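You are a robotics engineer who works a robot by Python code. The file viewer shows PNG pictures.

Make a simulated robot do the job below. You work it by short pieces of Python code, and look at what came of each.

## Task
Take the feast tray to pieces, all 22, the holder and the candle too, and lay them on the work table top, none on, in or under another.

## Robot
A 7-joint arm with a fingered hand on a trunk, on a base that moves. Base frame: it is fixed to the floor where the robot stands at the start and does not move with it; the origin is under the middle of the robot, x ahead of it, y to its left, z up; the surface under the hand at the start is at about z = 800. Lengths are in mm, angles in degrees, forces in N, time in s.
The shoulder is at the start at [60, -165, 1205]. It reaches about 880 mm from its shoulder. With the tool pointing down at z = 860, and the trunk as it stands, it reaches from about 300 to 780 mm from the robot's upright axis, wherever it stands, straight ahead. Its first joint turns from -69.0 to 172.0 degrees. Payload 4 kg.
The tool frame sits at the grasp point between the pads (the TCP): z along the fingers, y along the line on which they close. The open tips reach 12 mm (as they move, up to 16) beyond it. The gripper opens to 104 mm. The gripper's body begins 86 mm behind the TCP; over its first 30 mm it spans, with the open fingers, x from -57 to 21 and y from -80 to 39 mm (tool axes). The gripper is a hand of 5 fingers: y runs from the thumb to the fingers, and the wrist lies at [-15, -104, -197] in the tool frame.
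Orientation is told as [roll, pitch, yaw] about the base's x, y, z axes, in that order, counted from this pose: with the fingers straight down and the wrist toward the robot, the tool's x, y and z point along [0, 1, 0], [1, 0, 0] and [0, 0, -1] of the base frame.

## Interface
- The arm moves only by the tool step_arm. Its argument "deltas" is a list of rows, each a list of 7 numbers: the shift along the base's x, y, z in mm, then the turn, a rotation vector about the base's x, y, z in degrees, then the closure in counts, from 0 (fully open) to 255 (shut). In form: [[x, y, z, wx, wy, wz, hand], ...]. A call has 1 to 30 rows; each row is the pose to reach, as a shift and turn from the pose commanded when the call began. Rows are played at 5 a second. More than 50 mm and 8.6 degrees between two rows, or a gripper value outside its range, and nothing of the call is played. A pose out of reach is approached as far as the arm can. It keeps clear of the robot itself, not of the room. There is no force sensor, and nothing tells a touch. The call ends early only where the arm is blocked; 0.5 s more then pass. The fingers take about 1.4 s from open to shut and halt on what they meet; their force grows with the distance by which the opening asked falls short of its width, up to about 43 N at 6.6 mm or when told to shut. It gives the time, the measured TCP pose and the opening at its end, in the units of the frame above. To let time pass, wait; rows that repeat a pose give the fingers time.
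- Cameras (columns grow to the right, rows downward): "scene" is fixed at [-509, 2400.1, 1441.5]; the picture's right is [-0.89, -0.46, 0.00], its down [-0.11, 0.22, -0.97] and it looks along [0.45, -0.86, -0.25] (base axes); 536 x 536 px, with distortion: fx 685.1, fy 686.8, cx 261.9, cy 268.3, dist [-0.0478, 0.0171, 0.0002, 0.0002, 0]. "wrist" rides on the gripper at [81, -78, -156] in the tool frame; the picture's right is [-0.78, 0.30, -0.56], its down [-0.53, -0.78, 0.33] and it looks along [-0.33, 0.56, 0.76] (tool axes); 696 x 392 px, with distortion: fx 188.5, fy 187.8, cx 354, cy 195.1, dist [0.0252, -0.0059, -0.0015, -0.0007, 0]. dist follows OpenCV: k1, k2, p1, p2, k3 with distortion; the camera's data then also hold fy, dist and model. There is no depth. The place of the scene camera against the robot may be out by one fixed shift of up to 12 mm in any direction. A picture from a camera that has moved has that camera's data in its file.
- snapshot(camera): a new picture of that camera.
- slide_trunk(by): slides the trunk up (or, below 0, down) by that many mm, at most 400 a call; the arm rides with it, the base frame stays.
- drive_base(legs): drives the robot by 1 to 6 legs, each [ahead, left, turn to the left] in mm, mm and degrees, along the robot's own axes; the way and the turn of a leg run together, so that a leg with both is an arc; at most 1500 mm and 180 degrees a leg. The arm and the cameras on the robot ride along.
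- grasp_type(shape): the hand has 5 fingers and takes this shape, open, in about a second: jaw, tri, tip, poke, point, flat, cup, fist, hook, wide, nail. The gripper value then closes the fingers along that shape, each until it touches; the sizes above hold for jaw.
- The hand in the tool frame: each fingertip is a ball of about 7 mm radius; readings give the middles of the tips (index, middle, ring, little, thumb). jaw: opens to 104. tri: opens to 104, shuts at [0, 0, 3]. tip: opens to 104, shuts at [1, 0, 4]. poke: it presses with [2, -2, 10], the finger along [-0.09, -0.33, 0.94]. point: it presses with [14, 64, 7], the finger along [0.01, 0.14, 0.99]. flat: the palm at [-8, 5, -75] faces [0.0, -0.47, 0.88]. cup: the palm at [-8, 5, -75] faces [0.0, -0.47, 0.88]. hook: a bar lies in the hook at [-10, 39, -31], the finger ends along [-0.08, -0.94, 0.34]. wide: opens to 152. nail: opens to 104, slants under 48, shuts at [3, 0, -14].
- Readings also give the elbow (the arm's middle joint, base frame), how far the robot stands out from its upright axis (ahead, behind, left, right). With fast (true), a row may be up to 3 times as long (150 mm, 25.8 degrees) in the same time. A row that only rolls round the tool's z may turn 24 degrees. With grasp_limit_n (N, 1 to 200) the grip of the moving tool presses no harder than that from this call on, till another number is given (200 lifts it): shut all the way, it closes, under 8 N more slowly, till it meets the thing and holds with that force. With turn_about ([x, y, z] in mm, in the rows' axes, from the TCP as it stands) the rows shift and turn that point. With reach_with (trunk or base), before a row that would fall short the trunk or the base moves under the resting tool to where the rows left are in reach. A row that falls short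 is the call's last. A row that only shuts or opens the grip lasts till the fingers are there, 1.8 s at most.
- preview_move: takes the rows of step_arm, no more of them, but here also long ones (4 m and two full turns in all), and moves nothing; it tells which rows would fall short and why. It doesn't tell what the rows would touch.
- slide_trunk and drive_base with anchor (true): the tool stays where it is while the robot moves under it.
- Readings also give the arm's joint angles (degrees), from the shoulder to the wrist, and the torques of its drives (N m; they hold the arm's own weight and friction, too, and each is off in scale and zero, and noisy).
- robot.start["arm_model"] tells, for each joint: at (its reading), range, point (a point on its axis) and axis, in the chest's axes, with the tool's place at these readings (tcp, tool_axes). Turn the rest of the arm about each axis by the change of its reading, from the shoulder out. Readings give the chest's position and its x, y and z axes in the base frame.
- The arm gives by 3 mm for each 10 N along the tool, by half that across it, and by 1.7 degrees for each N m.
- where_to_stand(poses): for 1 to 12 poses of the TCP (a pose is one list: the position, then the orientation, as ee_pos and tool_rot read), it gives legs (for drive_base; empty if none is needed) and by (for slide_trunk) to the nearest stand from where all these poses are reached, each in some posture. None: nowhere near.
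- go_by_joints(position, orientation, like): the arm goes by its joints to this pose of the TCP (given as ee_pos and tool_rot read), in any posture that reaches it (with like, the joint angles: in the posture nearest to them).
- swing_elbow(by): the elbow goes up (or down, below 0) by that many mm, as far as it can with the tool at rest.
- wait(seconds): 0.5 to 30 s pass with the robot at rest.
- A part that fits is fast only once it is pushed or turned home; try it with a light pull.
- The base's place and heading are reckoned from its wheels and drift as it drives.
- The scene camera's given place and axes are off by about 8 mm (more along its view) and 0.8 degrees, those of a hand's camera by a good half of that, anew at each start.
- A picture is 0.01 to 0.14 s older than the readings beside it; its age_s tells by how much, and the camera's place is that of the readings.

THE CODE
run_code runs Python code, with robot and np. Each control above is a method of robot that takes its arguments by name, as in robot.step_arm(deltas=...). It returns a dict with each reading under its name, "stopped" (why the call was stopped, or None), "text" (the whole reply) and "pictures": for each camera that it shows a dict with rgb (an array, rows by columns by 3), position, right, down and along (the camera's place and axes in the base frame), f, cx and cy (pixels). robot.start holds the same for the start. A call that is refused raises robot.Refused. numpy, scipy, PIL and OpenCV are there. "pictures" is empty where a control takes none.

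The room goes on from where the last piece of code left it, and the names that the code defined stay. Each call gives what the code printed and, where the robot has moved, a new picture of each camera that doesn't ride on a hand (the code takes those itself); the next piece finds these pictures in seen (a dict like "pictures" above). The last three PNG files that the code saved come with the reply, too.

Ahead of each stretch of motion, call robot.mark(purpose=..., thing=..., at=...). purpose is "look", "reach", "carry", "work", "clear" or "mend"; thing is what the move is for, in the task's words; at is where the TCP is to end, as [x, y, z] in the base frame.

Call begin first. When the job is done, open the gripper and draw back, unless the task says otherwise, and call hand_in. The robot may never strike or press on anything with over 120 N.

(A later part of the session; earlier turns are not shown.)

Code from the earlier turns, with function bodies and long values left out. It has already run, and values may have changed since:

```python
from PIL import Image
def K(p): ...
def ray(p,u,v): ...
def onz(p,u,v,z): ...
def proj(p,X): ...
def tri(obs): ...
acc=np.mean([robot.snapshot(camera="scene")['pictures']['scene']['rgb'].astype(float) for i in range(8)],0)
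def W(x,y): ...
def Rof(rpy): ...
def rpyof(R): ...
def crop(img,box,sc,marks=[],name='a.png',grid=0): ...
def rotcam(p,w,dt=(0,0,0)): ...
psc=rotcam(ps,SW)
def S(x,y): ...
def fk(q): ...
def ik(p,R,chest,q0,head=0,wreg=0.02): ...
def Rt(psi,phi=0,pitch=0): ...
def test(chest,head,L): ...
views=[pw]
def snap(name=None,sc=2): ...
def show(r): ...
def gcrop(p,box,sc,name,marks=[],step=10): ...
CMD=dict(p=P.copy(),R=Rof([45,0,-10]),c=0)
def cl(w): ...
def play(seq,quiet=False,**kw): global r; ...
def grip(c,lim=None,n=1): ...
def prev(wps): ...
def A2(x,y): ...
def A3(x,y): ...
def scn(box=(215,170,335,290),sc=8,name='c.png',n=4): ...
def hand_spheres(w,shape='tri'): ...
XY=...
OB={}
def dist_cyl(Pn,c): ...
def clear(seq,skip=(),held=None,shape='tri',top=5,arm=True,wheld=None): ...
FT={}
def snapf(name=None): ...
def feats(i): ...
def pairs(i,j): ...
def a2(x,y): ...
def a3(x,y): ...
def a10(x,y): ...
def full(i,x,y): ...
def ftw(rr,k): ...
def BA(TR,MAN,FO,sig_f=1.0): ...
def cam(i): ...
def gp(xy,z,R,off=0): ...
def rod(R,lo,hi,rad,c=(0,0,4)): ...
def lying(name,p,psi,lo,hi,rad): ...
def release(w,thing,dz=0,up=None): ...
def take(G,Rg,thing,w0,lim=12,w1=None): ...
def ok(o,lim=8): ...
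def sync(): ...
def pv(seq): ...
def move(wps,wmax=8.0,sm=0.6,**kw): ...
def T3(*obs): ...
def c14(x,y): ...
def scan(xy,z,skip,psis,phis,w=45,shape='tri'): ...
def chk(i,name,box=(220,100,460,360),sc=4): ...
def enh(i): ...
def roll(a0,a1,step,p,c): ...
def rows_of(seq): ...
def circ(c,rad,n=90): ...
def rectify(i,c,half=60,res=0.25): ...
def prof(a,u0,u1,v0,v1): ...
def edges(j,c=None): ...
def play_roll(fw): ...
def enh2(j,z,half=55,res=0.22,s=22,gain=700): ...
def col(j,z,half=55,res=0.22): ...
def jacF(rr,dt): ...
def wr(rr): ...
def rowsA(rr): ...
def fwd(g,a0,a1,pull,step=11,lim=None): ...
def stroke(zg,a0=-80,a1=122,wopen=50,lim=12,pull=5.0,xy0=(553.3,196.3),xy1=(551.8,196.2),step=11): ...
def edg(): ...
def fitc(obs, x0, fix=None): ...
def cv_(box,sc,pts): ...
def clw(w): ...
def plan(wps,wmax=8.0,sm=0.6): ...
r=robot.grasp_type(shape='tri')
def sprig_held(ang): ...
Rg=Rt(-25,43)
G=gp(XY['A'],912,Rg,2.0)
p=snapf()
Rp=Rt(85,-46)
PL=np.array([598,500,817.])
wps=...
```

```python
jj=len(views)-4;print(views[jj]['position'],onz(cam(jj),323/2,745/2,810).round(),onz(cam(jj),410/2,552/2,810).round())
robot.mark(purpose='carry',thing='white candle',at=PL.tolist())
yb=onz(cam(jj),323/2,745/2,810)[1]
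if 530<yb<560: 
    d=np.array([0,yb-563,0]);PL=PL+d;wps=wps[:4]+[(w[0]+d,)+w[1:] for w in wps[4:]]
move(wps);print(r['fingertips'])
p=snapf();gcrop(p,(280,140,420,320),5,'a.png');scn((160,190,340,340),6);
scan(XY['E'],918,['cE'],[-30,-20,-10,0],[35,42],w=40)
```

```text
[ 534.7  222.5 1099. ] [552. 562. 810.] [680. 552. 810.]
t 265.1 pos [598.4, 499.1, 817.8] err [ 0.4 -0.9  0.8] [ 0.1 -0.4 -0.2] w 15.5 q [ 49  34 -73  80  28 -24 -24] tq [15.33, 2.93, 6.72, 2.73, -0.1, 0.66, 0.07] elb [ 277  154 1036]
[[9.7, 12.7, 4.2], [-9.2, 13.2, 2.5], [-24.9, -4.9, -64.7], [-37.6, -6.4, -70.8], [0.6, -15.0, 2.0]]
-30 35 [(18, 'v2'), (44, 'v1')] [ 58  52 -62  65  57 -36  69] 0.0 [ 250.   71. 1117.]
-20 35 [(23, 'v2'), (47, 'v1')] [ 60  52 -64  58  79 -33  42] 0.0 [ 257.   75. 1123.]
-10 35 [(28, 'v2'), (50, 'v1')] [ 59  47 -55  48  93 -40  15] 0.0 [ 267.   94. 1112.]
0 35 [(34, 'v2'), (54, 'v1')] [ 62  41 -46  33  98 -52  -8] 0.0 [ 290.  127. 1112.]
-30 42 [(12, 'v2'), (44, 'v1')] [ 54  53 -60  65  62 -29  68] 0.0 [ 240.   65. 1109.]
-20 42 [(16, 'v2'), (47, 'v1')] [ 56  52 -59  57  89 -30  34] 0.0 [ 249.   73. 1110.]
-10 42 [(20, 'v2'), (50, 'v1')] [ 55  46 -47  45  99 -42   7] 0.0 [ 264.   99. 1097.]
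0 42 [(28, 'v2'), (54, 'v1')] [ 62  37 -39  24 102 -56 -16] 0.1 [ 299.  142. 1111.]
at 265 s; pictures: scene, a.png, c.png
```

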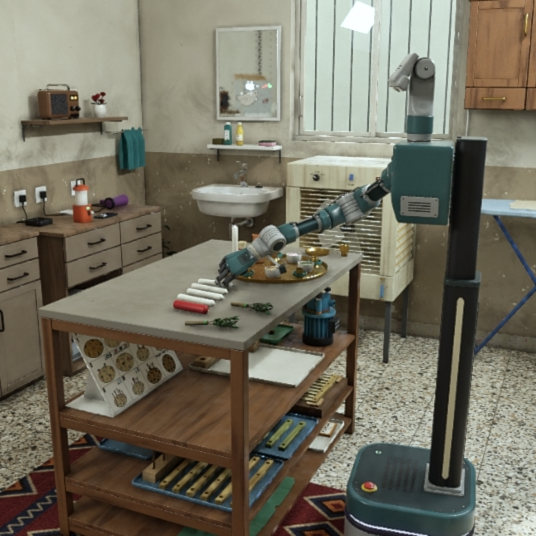

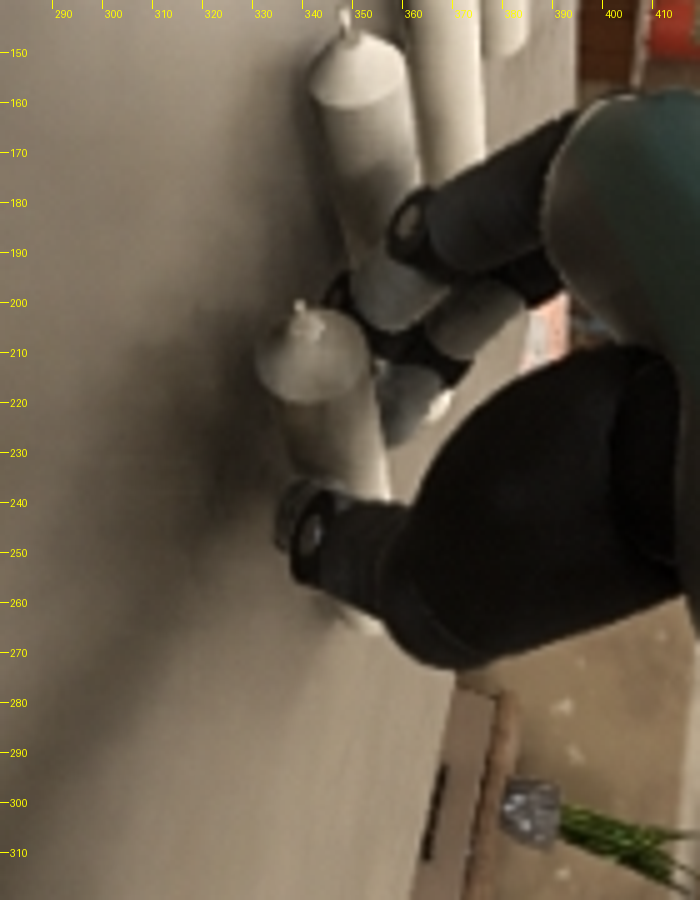

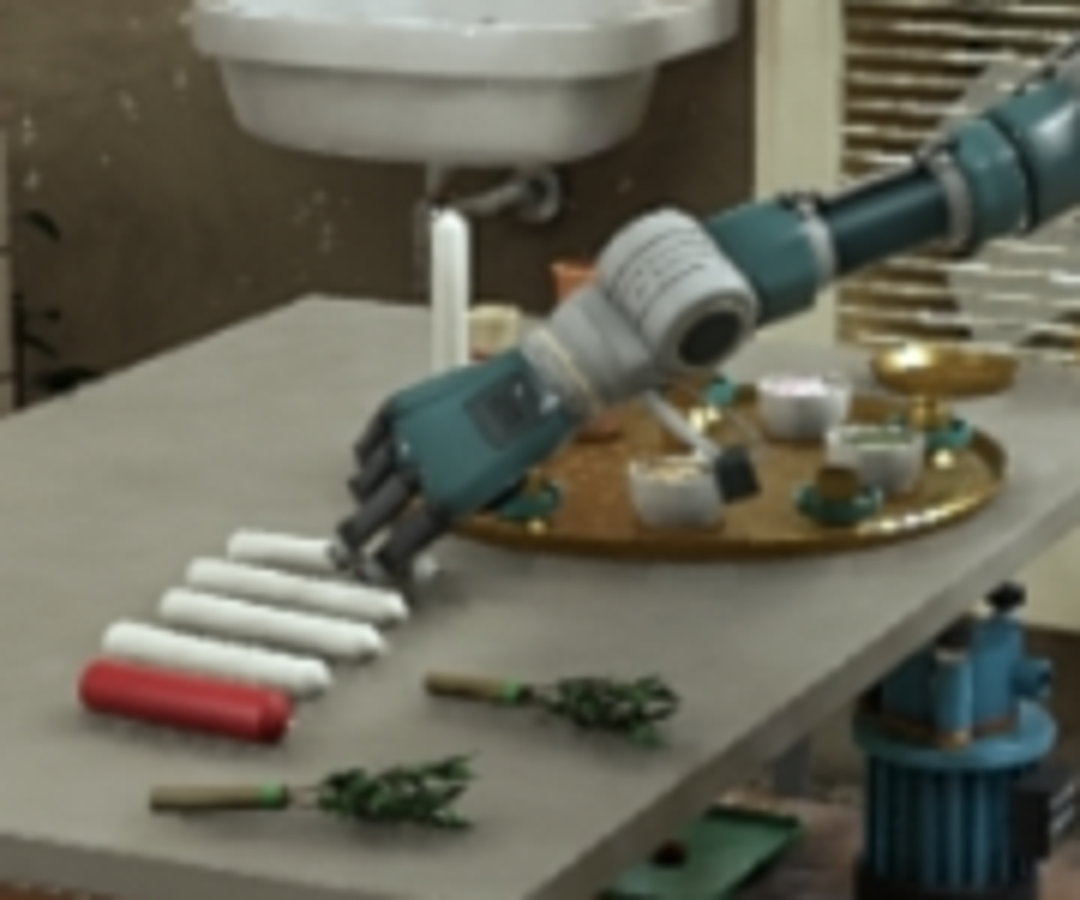

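```python
OB['tray']=[(551.5+193*np.cos(t),196+193*np.sin(t),4,800,820) for t in np.linspace(0,2*np.pi,90)]
release(33,'white candle');lying('wA',PL,85,-98,45,10)
Rg=Rt(-15,42);G=gp((711,214.6),918,Rg,2.0)
wps=[(PL+[-5,-5,50],Rp,None,25),([620,400,985],Rt(50,-15),cl(46),48),([690,250,1030],Rt(5,28),None,45),(G+[0,0,75],Rg,None,35),(G+[0,0,25],Rg,None,32),(G,Rg,cl(38),20)]
ok(clear(plan(wps[:4]),skip=['wA','wB']));ok(clear(plan(wps),skip=['wA','wB','cE']))
robot.mark(purpose='reach',thing='white candle',at=G.round().tolist())
move(wps);grip(255,12);print(r['fingertips'])
p=snapf();gcrop(p,(280,140,420,320),5,'a.png');scn((160,190,340,340),6)
assert 12<r['width']<22
del OB['cE']
Rp=Rt(85,-47);PL=np.array([622,439,817.])
wps=[(G+[0,0,12],Rg,255,10),(G+[0,0,55],Rg,255,22),([700,240,1035],Rt(-5,32),255,38),([665,380,1015],Rt(45,-10),255,48),(PL+[0,3,70],Rp,255,45),(PL+[0,0,10],Rp,255,25),(PL,Rp,255,8)]
o=clear(plan(wps),skip=['sE'],held=rod(Rg,-104,40,10),wheld=16,top=7)
```

```text
t 266.7 pos [598.5, 498.6, 817.7] err [ 0.5 -1.4  0.7] [ 0.2 -0.4 -0.2] w 36.0 q [ 49  34 -73  80  28 -24 -24] tq [15.15, 2.04, 6.71, 3.0, -0.17, 0.62, 0.12] elb [ 277  154 1036]
20 rows [('table', (10, 0)), ('cE', (27, 19)), ('wD', (61, 0)), ('tray', (63, 0)), ('sA', (75, 0))] jm 53
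23 rows [('table', (10, 0)), ('v2', (17, 22)), ('v1', (51, 22)), ('wD', (61, 0)), ('tray', (63, 0))] jm 49
t 271.7 pos [711.4, 210.2, 919.5] err [ 1.6  0.1 -1.5] [-0.2  0.3 -0.1] w 38.6 q [ 49  44 -37  50  85 -41  18] tq [16.67, 7.84, 5.85, 4.07, 0.32, 0.88, -0.01] elb [ 264   95 1074]
t 273.2 pos [711.6, 210.0, 919.5] err [ 1.8 -0.1 -1.5] [-0.2  0.4 -0.1] w 14.9 q [ 49  44 -37  50  85 -41  18] tq [16.29, 8.21, 5.46, 4.29, 0.22, 0.8, 0.04] elb [ 264   95 1074]
[[9.7, 13.2, 3.9], [-9.4, 13.2, 3.4], [-25.2, -7.3, -55.8], [-37.3, -7.7, -62.3], [0.3, -17.0, 2.5]]
25 rows [('table', (0, 24)), ('wA', (9, 24)), ('tray', (14, 24)), ('sA', (18, 24)), ('v2', (21, 0)), ('nuts', (39, 24)), ('v1', (46, 8))] jm 50
at 273 s; pictures: scene, a.png, c.png
```

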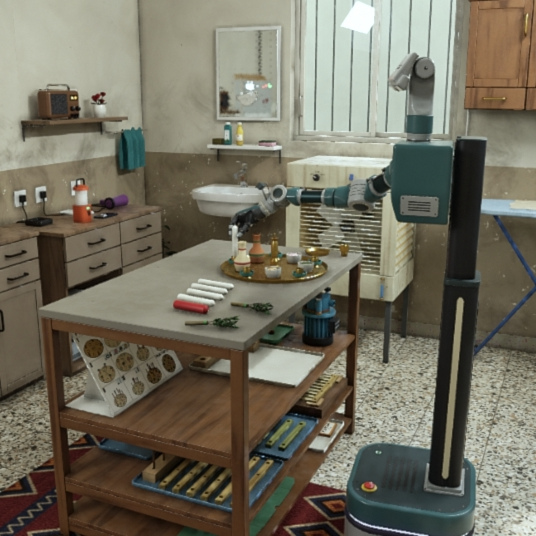

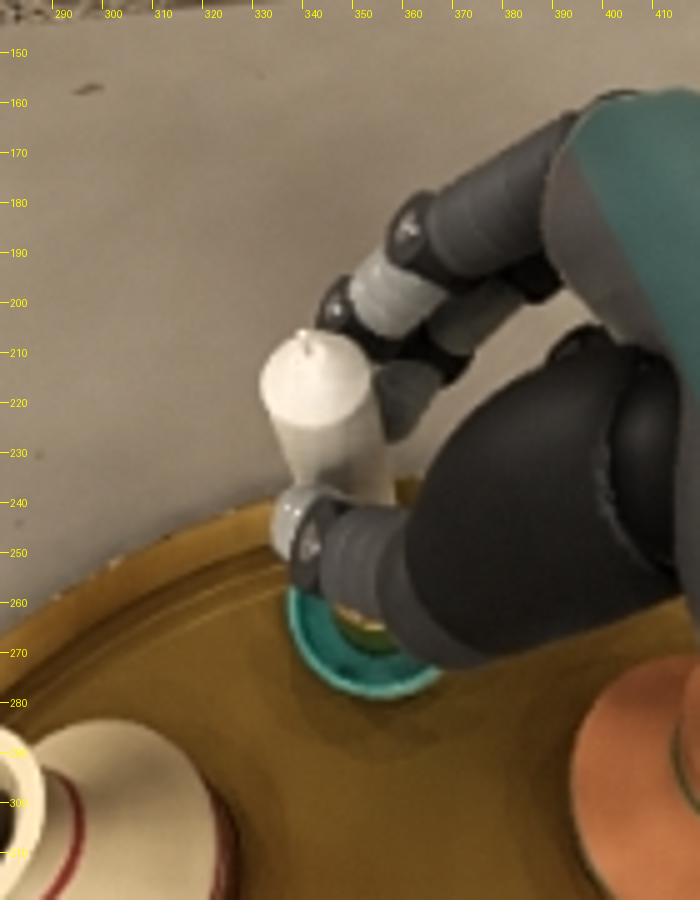

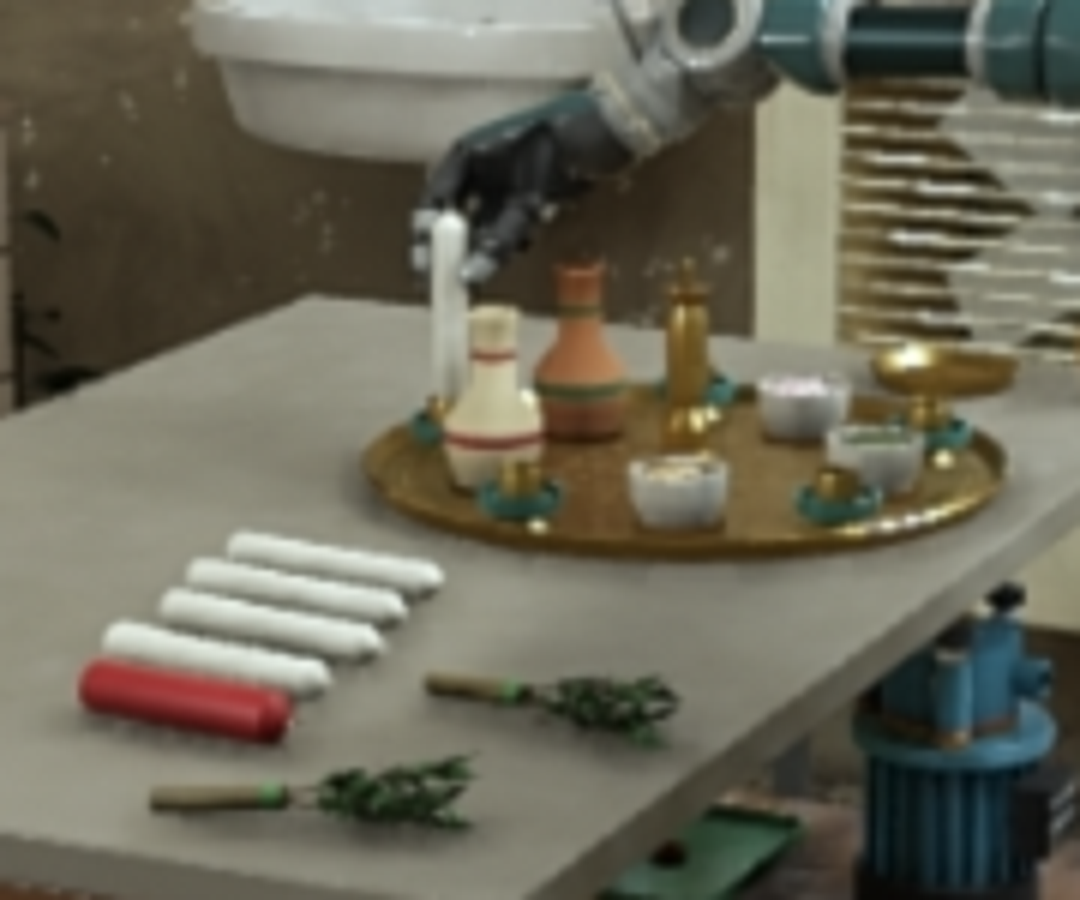

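```python
robot.mark(purpose='carry',thing='white candle',at=PL.tolist())
move(wps);print(r['fingertips'])
p=snapf();gcrop(p,(280,140,420,320),5,'a.png');scn((160,190,340,340),6);
```

```text
t 278.6 pos [623.3, 438.2, 817.8] err [ 1.3 -0.8  0.8] [ 0.2 -0.6 -0.5] w 12.2 q [ 49  39 -73  77  41 -18 -37] tq [14.47, 3.93, 6.95, 3.09, -0.05, 0.8, 0.15] elb [ 271  127 1051]
[[8.4, 12.0, 4.3], [-8.9, 13.4, 3.2], [-25.7, -5.3, -65.2], [-36.8, -6.2, -69.6], [-0.7, -15.4, 3.1]]
at 279 s; pictures: scene, a.png, c.png
```

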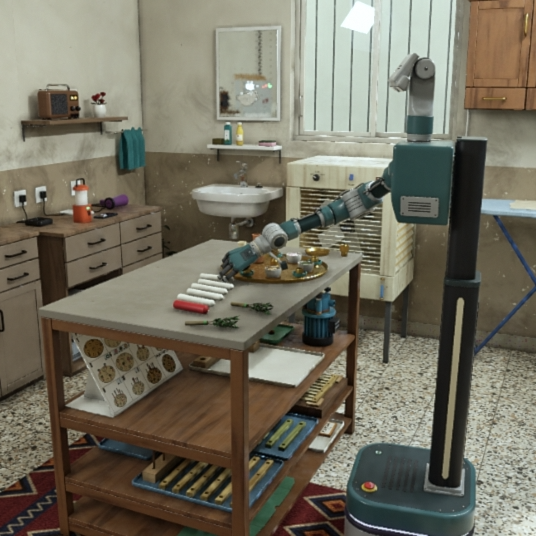

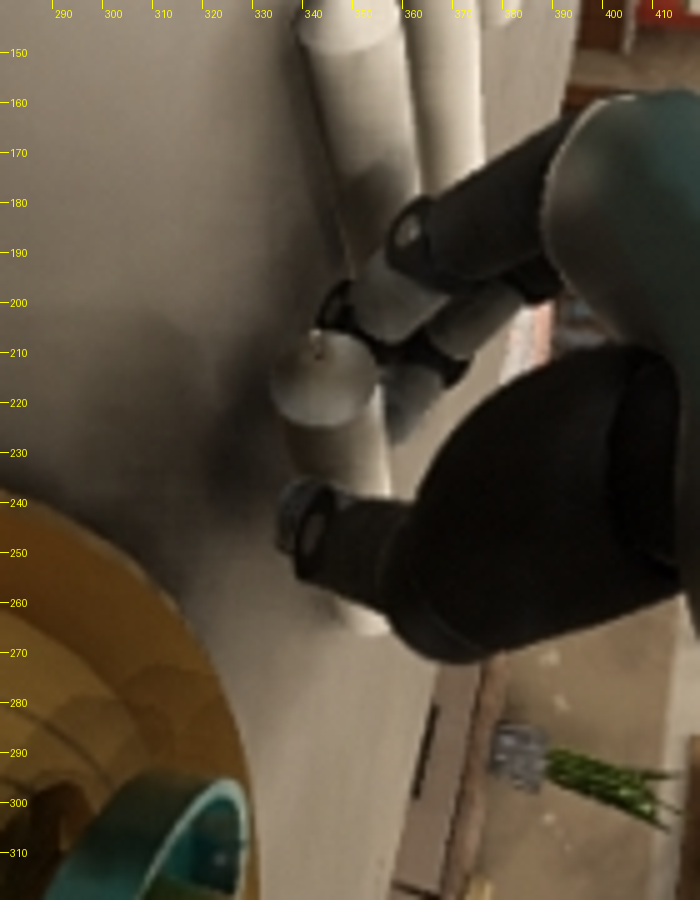

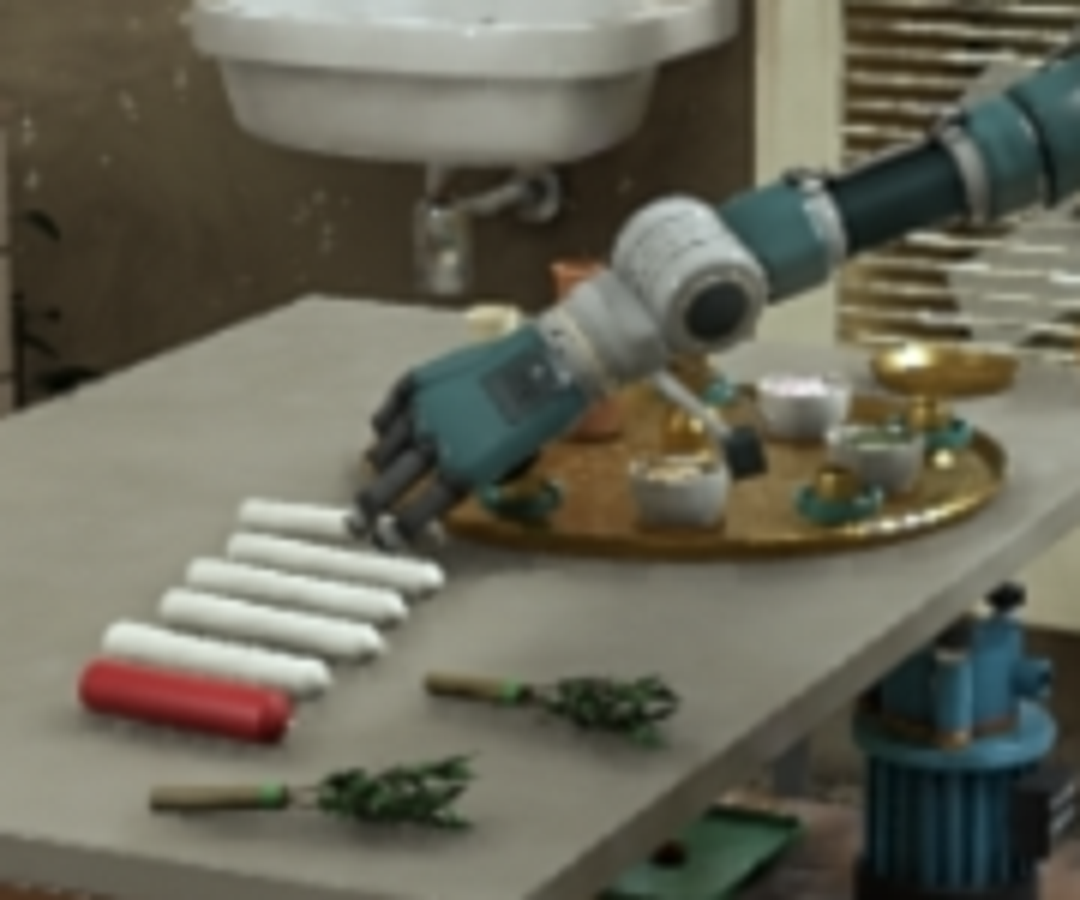

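```python
release(33,'white candle');lying('wE',PL,85,-104,40,10)
js=[k for k in FT if abs(FT[k]['ee_pos'][0]-643.2)<.2][0];print(js)
cc=XY['c']
v=cam(js);mk=np.vstack([proj(v,circ([*cc,z],rad,24)) for z,rad in [(922,16),(804,27),(838,15)]])
gcrop(v,(220,315,350,392),10,'a.png',mk)
a=scn((262,226,288,274),22,'c.png',8)
print([(z,round((proj(psc,[*cc,z])[0,1]-226+.5)*22)) for z in range(800,950,20)],(proj(psc,[*cc,900])[0,0]-262+.5)*22)
```

```text
t 280.2 pos [622.8, 438.5, 817.1] err [ 0.8 -0.5  0.1] [ 0.3 -0.5 -0.5] w 34.4 q [ 49  39 -73  77  41 -18 -37] tq [15.24, 4.31, 6.8, 2.42, -0.09, 0.68, 0.08] elb [ 271  127 1051]
46
[(800, 977), (820, 861), (840, 745), (860, 628), (880, 511), (900, 393), (920, 275), (940, 156)] 251.90819014146325
at 280 s; pictures: scene, a.png, c.png
```

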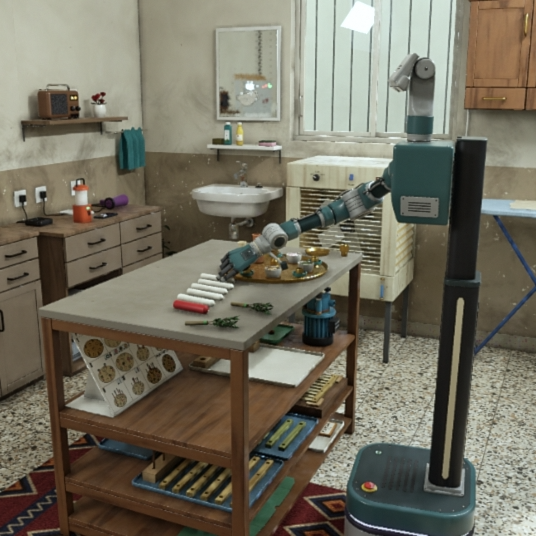

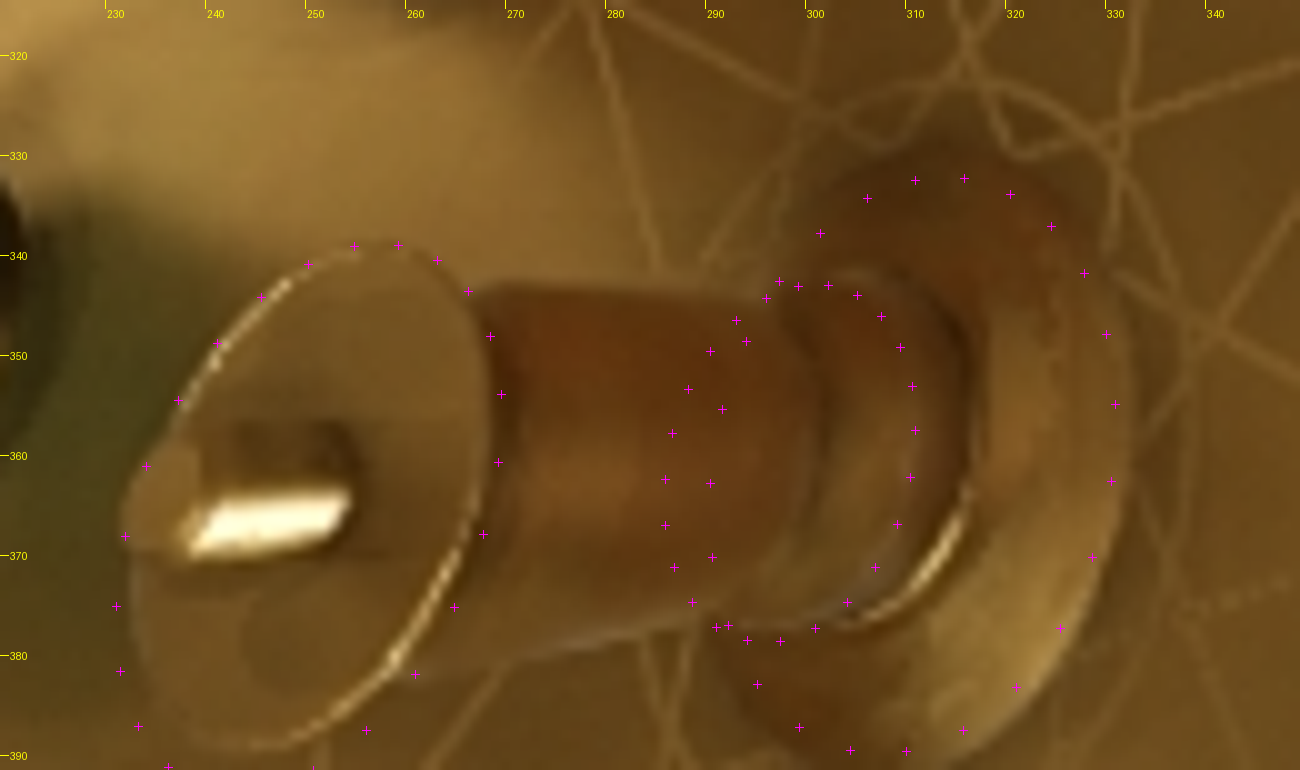

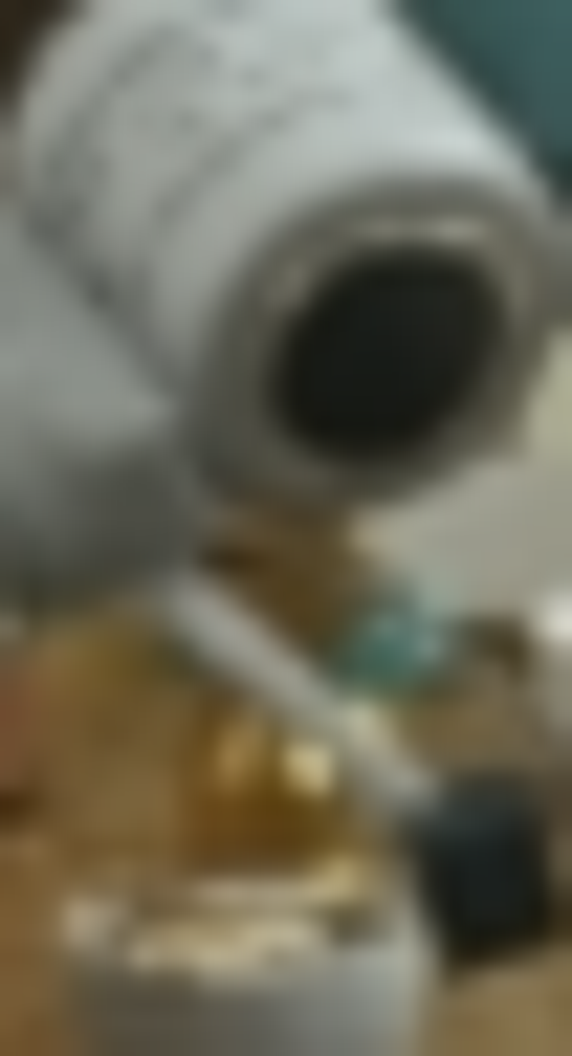

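```python
Rg=Rt(-80,0);G=np.array([553.2,196.3,907.])
wps=[(PL+[-3,-3,55],Rp,None,25),([600,370,985],Rt(55,-25),cl(46),48),([560,230,1005],Rt(-20,-3),None,45),(G+[0,0,65],Rt(-75,0),None,35),(G+[0,0,25],Rg,None,25),(G,Rg,None,18)]
ok(clear(plan(wps),skip=['wA','wE','stem']))
robot.mark(purpose='reach',thing='holder stem',at=G.round().tolist())
move(wps);grip(255,15);print(r['fingertips']);t0=np.array(r['joint torques']);z0=r['ee_pos'][2]
robot.mark(purpose='work',thing='holder stem',at=(G+[0,0,6]).round().tolist())
move([(G+[0,0,7],None,255,4)]);print('rise',r['ee_pos'][2]-z0,jacF(r,np.array(r['joint torques'])-t0))
p=snapf();gcrop(p,(260,140,440,320),5,'a.png');scn();
```

```text
28 rows [('table', (10, 0)), ('tray', (17, 0)), ('sA', (21, 0)), ('nuts', (43, 0)), ('wB', (60, 0))] jm 6
t 286.8 pos [554.3, 195.7, 907.3] err [ 1.1 -0.6  0.3] [-0.1 -0.  -0.2] w 43.3 q [  55   45  -58   82   33 -109  114] tq [15.37, 4.71, 6.81, 2.4, -0.67, -0.36, 0.07] elb [ 273   98 1090]
t 289.1 pos [554.3, 195.9, 907.7] err [ 1.1 -0.4  0.7] [-0.1 -0.  -0.2] w 15.5 q [  55   45  -58   82   33 -110  114] tq [14.99, 4.93, 6.3, 1.91, -0.41, -0.28, -0.03] elb [ 275   93 1090]
[[10.4, 14.1, 5.3], [-8.4, 15.4, 2.7], [-25.7, -6.9, -64.3], [-37.0, -6.8, -68.9], [0.4, -17.5, 2.7]]
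t 290.0 pos [554.3, 196.7, 911.3] err [ 1.1  0.4 -2.7] [-0.2 -0.  -0.1] w 12.6 q [  55   45  -58   83   33 -110  114] tq [17.73, 6.33, 7.24, 3.01, -0.85, -1.05, 0.06] elb [ 276   96 1095]
rise 3.599999999999909 [-2.4 -0.6  6.9]
at 290 s; pictures: scene, a.png, c.png
```

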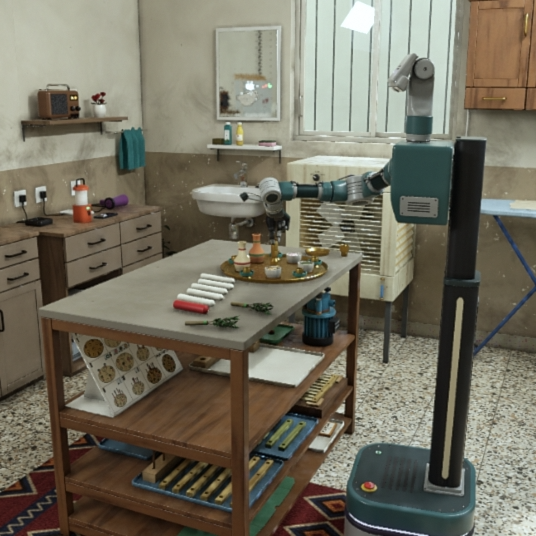

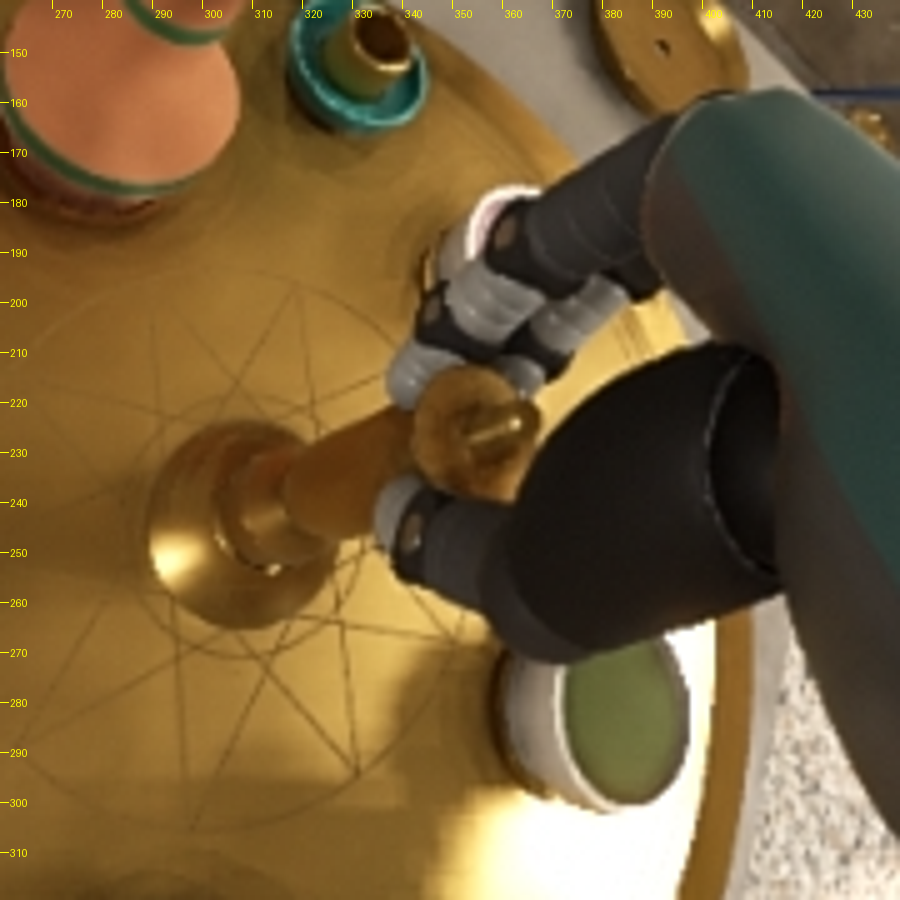

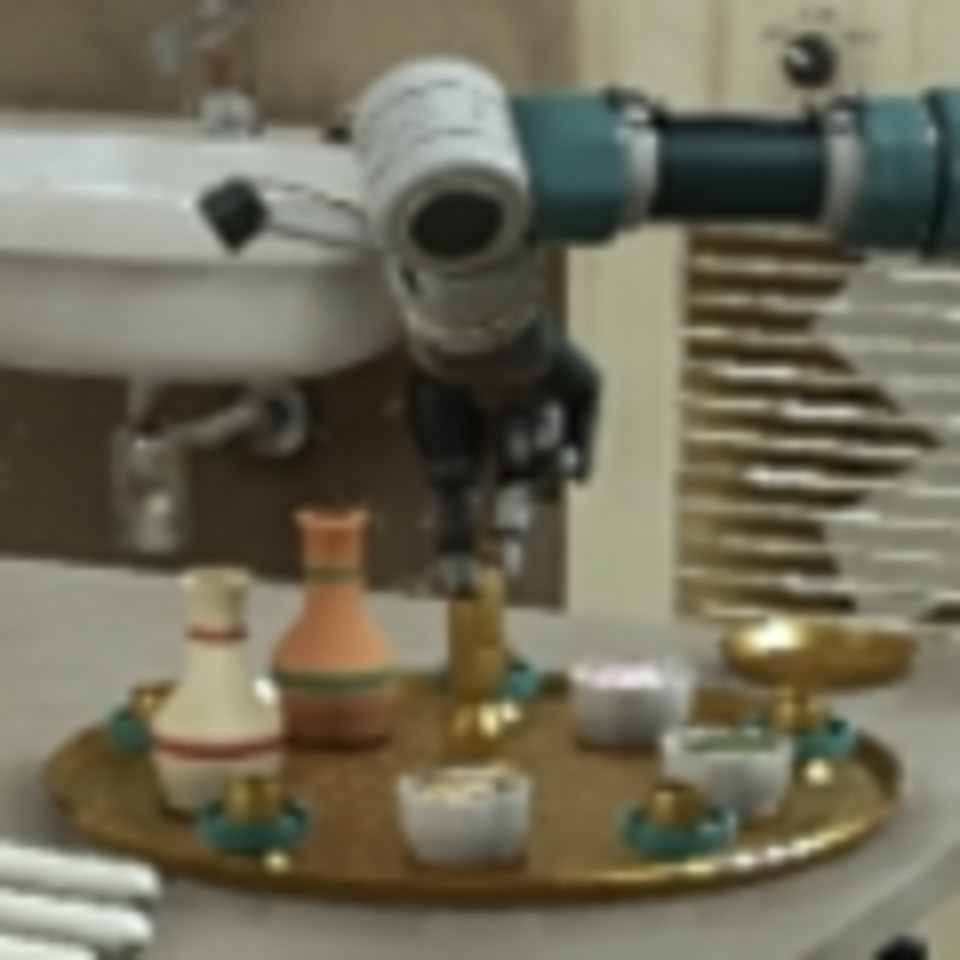

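```python
def avg(n=8): return np.mean([robot.snapshot(camera="scene")['pictures']['scene']['rgb'].astype(float) for i in range(n)],0)
def knob(a):
    g=a[254:264,274:279].mean((1,2));g=np.clip(g-np.sort(g)[3],0,None);return (g*np.arange(254,264)).sum()/g.sum()
k0=knob(avg());print(k0,knob(acc))
g0=np.array([554.0,196.3,911.]);g1=np.array([552.2,196.2,914.])
fw=roll(-80,122,11,g0,255);n=len(fw);fw=[(g0+(g1-g0)*(k+1)/n,R,c) for k,(p,R,c) in enumerate(fw)]
assert pv(fw);play(fw,grasp_limit_n=18);print(r['fingertips'])
a=avg();print('knob rise mm',(k0-knob(a))*3.7)
p=snapf();gcrop(p,(260,140,440,320),5,'a.png');crop(a,(245,215,305,285),14,[],'c.png');
```

```text
259.070885166683 259.1810041573394
t 294.5 pos [551.5, 197.1, 914.2] err [-0.7  0.9  0.2] [ 0.1 -0.9 -0.3] w 0.3 q [  68   41  -63   35  103 -102 -119] tq [20.14, 5.23, 5.07, 0.49, -0.33, 2.08, -0.44] elb [ 311  122 1141]
[[6.6, 11.2, 5.6], [-9.6, -4.0, -2.1], [-25.7, -3.9, -65.9], [-36.6, -5.3, -71.0], [7.0, 3.6, 0.7]]
knob rise mm 3.1585069827765326
at 294 s; pictures: scene, a.png, c.png
```

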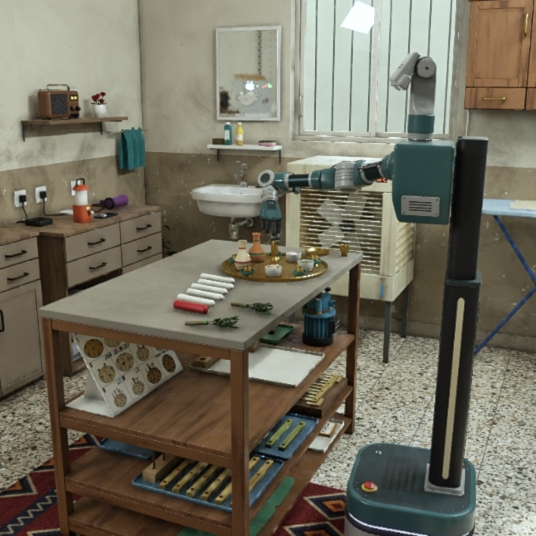

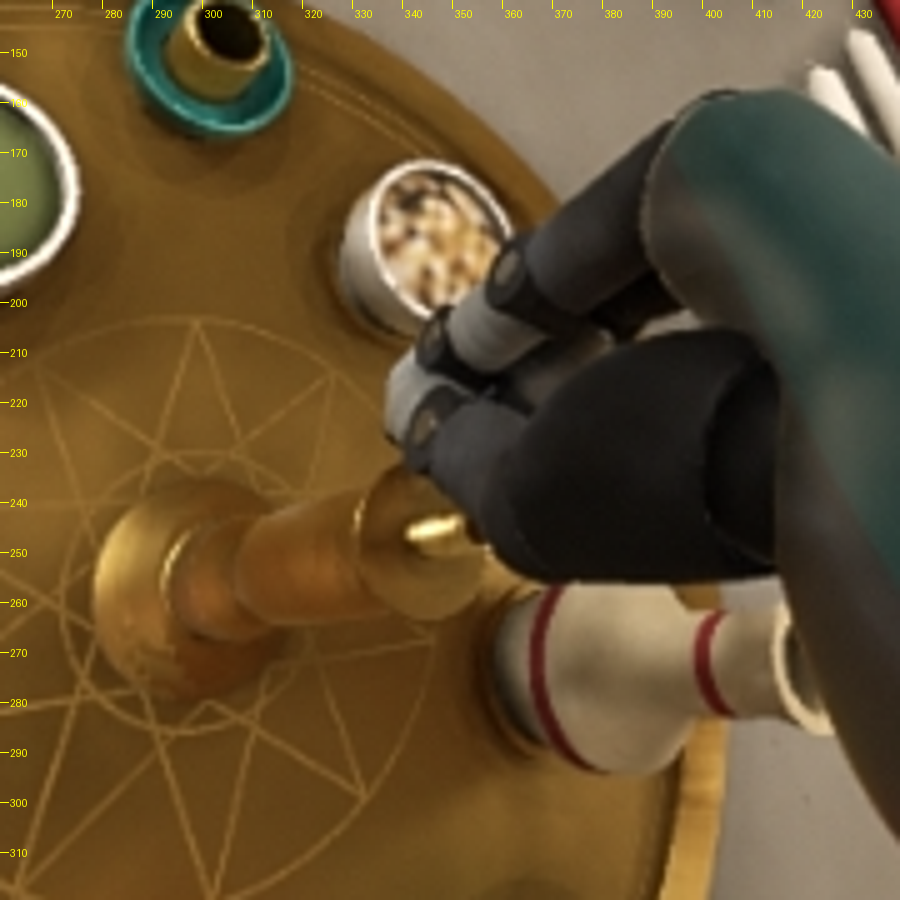

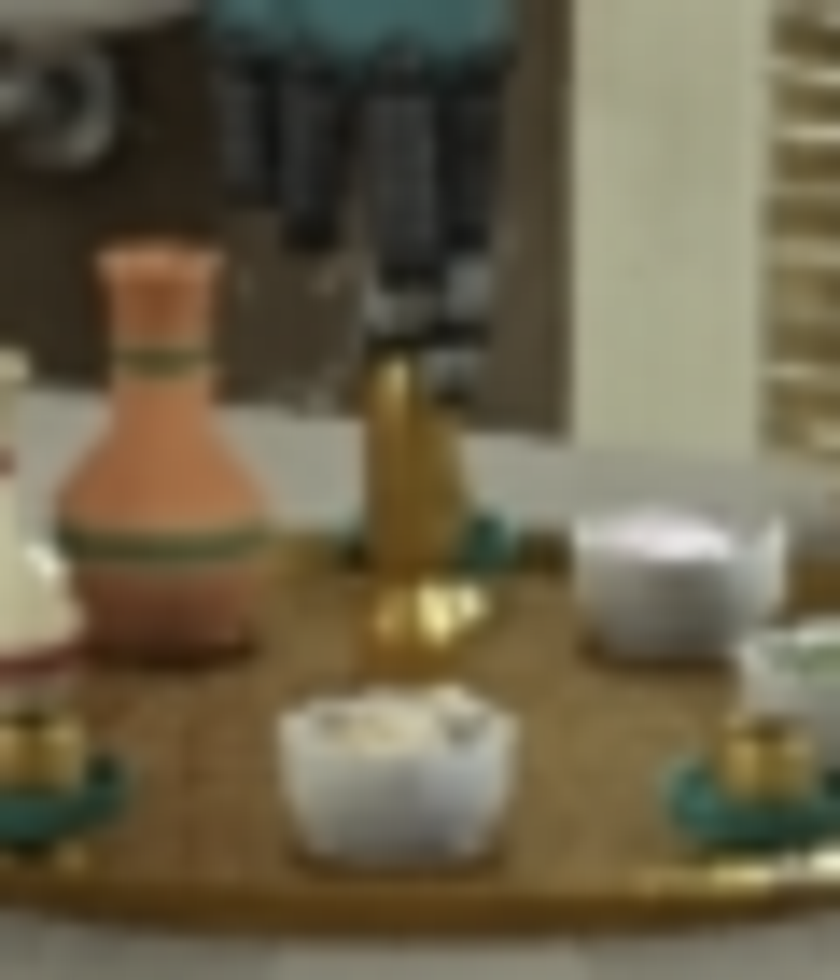

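```python
j=len(views)-1;v=cam(j)
def cp(x,y): return cv_((260,140),5,[(x,y)])[0]
print('collar',onz(v,*cp(422,545),922),'foot',onz(v,*cp(203,590),804),'nuts',onz(v,*cp(440,238),837),'ringB',onz(v,*cp(210,58),825))
print(jacF(r,np.array(r['joint torques'])-np.array(FT[31]['joint torques'])))
Image.fromarray(views[j]['rgb']).resize((1392,784),Image.BICUBIC).save('a.png')
crop(a,(160,200,370,340),6,[],'c.png');
print([ftw(r,k).round() for k in (0,1,4)])
```

```text
collar [558.25155181 173.27243112 922.        ] foot [559.64337232 174.92518449 804.        ] nuts [505.82637503 286.08022228 837.        ] ringB [421.81960939 251.97509437 825.        ]
[ 15.4  -5.8 -12.2]
[array([540., 203., 908.]), array([562., 199., 916.]), array([544., 196., 913.])]
at 294 s; pictures: a.png, c.png
```

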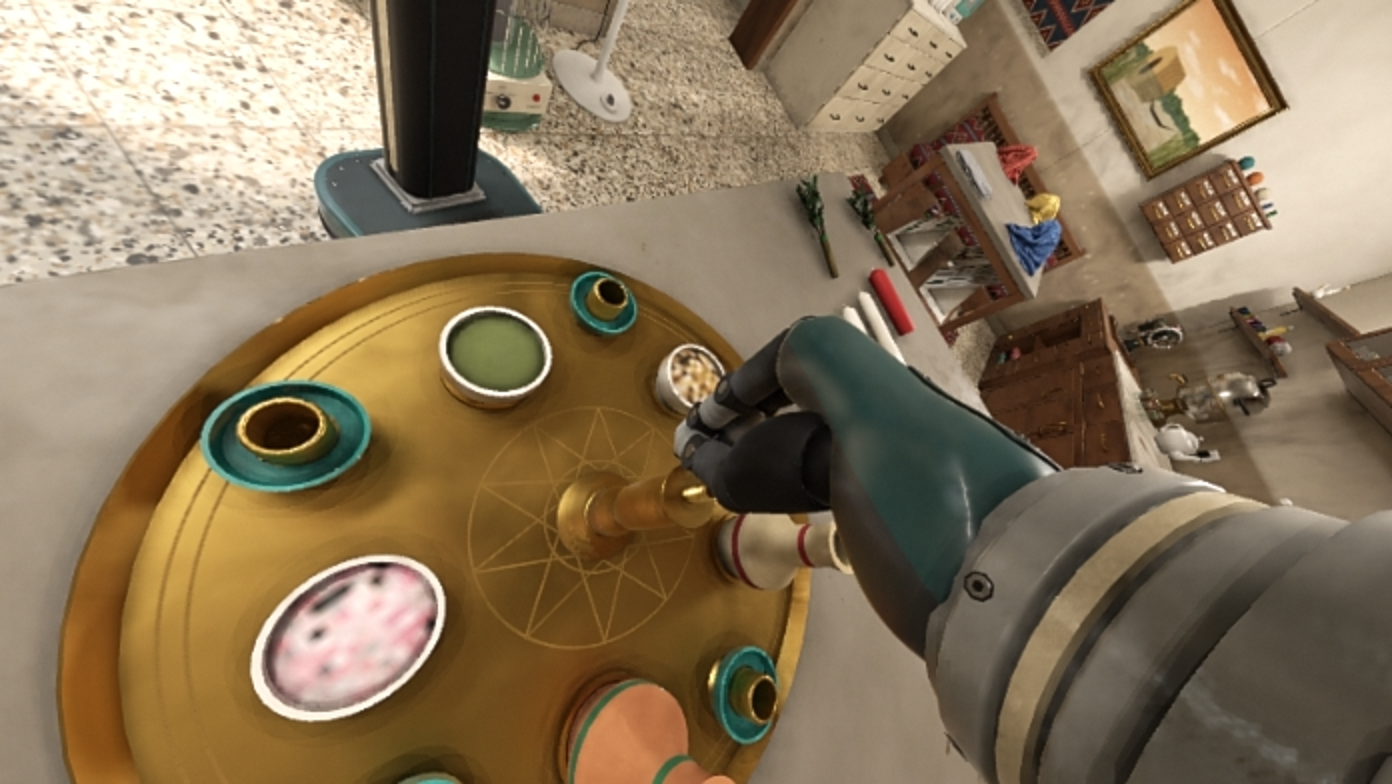

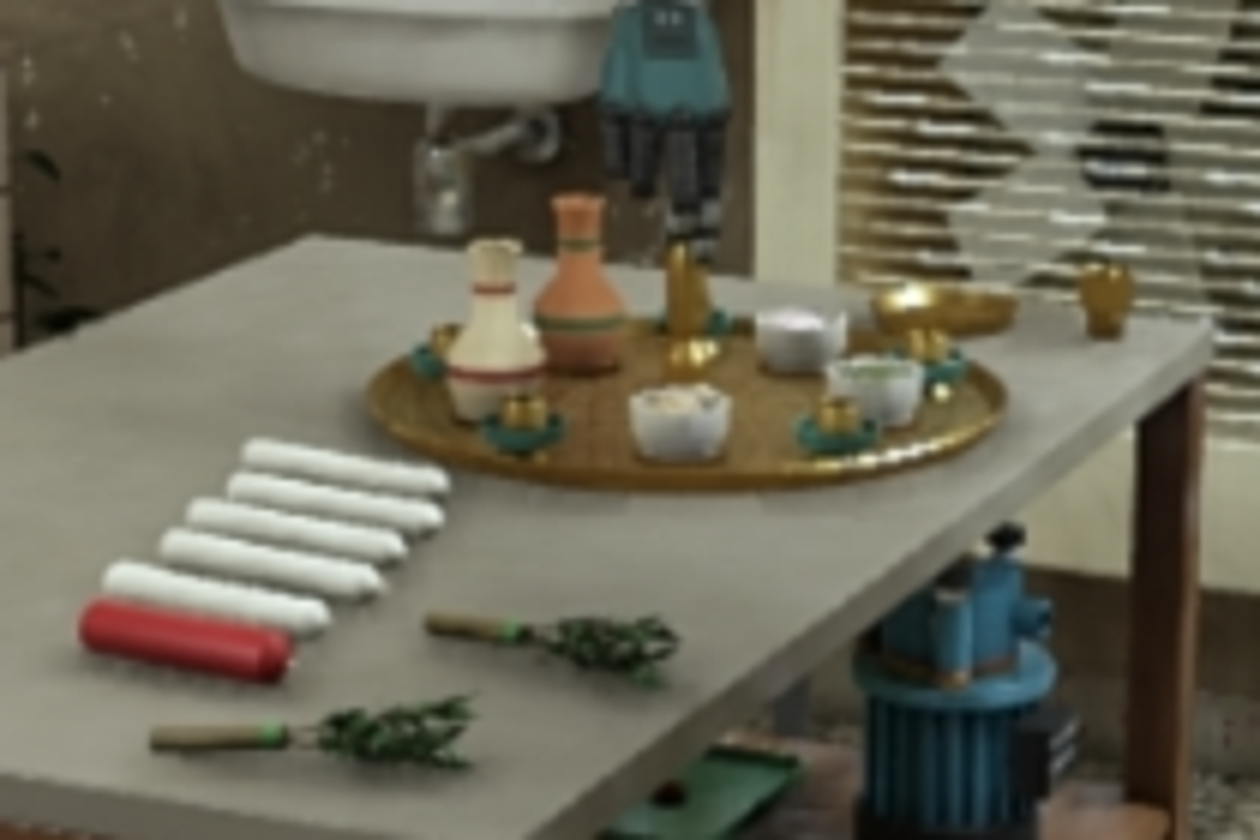

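```python
robot.mark(purpose='mend',thing='holder stem',at=[560,174,965])
p0=CMD['p'].copy();yt=CMD['R'][:,1]
move([(p0+yt*10+[-3,0,4],None,255,7),(p0+yt*14+[0,0,50],None,255,22),([558,180,968],Rt(95,0),cl(50),20),([560,174,965],Rt(-20,0),cl(50),20)]);print(r['fingertips'])
p=snapf('b.png');j=len(views)-1
D=np.array([7,-22.])
XN={k:tuple(np.array(v)+D) for k,v in XY.items()}
def chk2(j,name,XN,box=(130,90,450,392),sc=4):
    gcrop(cam(j),box,sc,name,proj(cam(j),[[*XN[k],825] for k in 'ABCDE']+[[*XN[k],837] for k in('nuts','green','pink')]+[[*XN[k],909.5] for k in('v1','v2')]+[[*XN['c'],922],[*XN['c'],804]]))
chk2(j,'a.png',XN);a=scn()
```

```text
t 299.5 pos [560.5, 175.0, 964.7] err [ 0.5  1.  -0.3] [-0.1 -0.4 -0.3] w 49.7 q [ 59  68 -64  99  46 -71  65] tq [12.39, 6.09, 8.19, 1.16, -0.72, 0.26, -0.01] elb [ 207    4 1160]
[[8.6, 31.5, 3.8], [-8.1, 32.1, 4.5], [-24.7, -7.2, -55.5], [-35.1, -8.1, -62.2], [-0.1, -33.5, 2.7]]
at 300 s; pictures: scene, b.png, a.png, c.png
```

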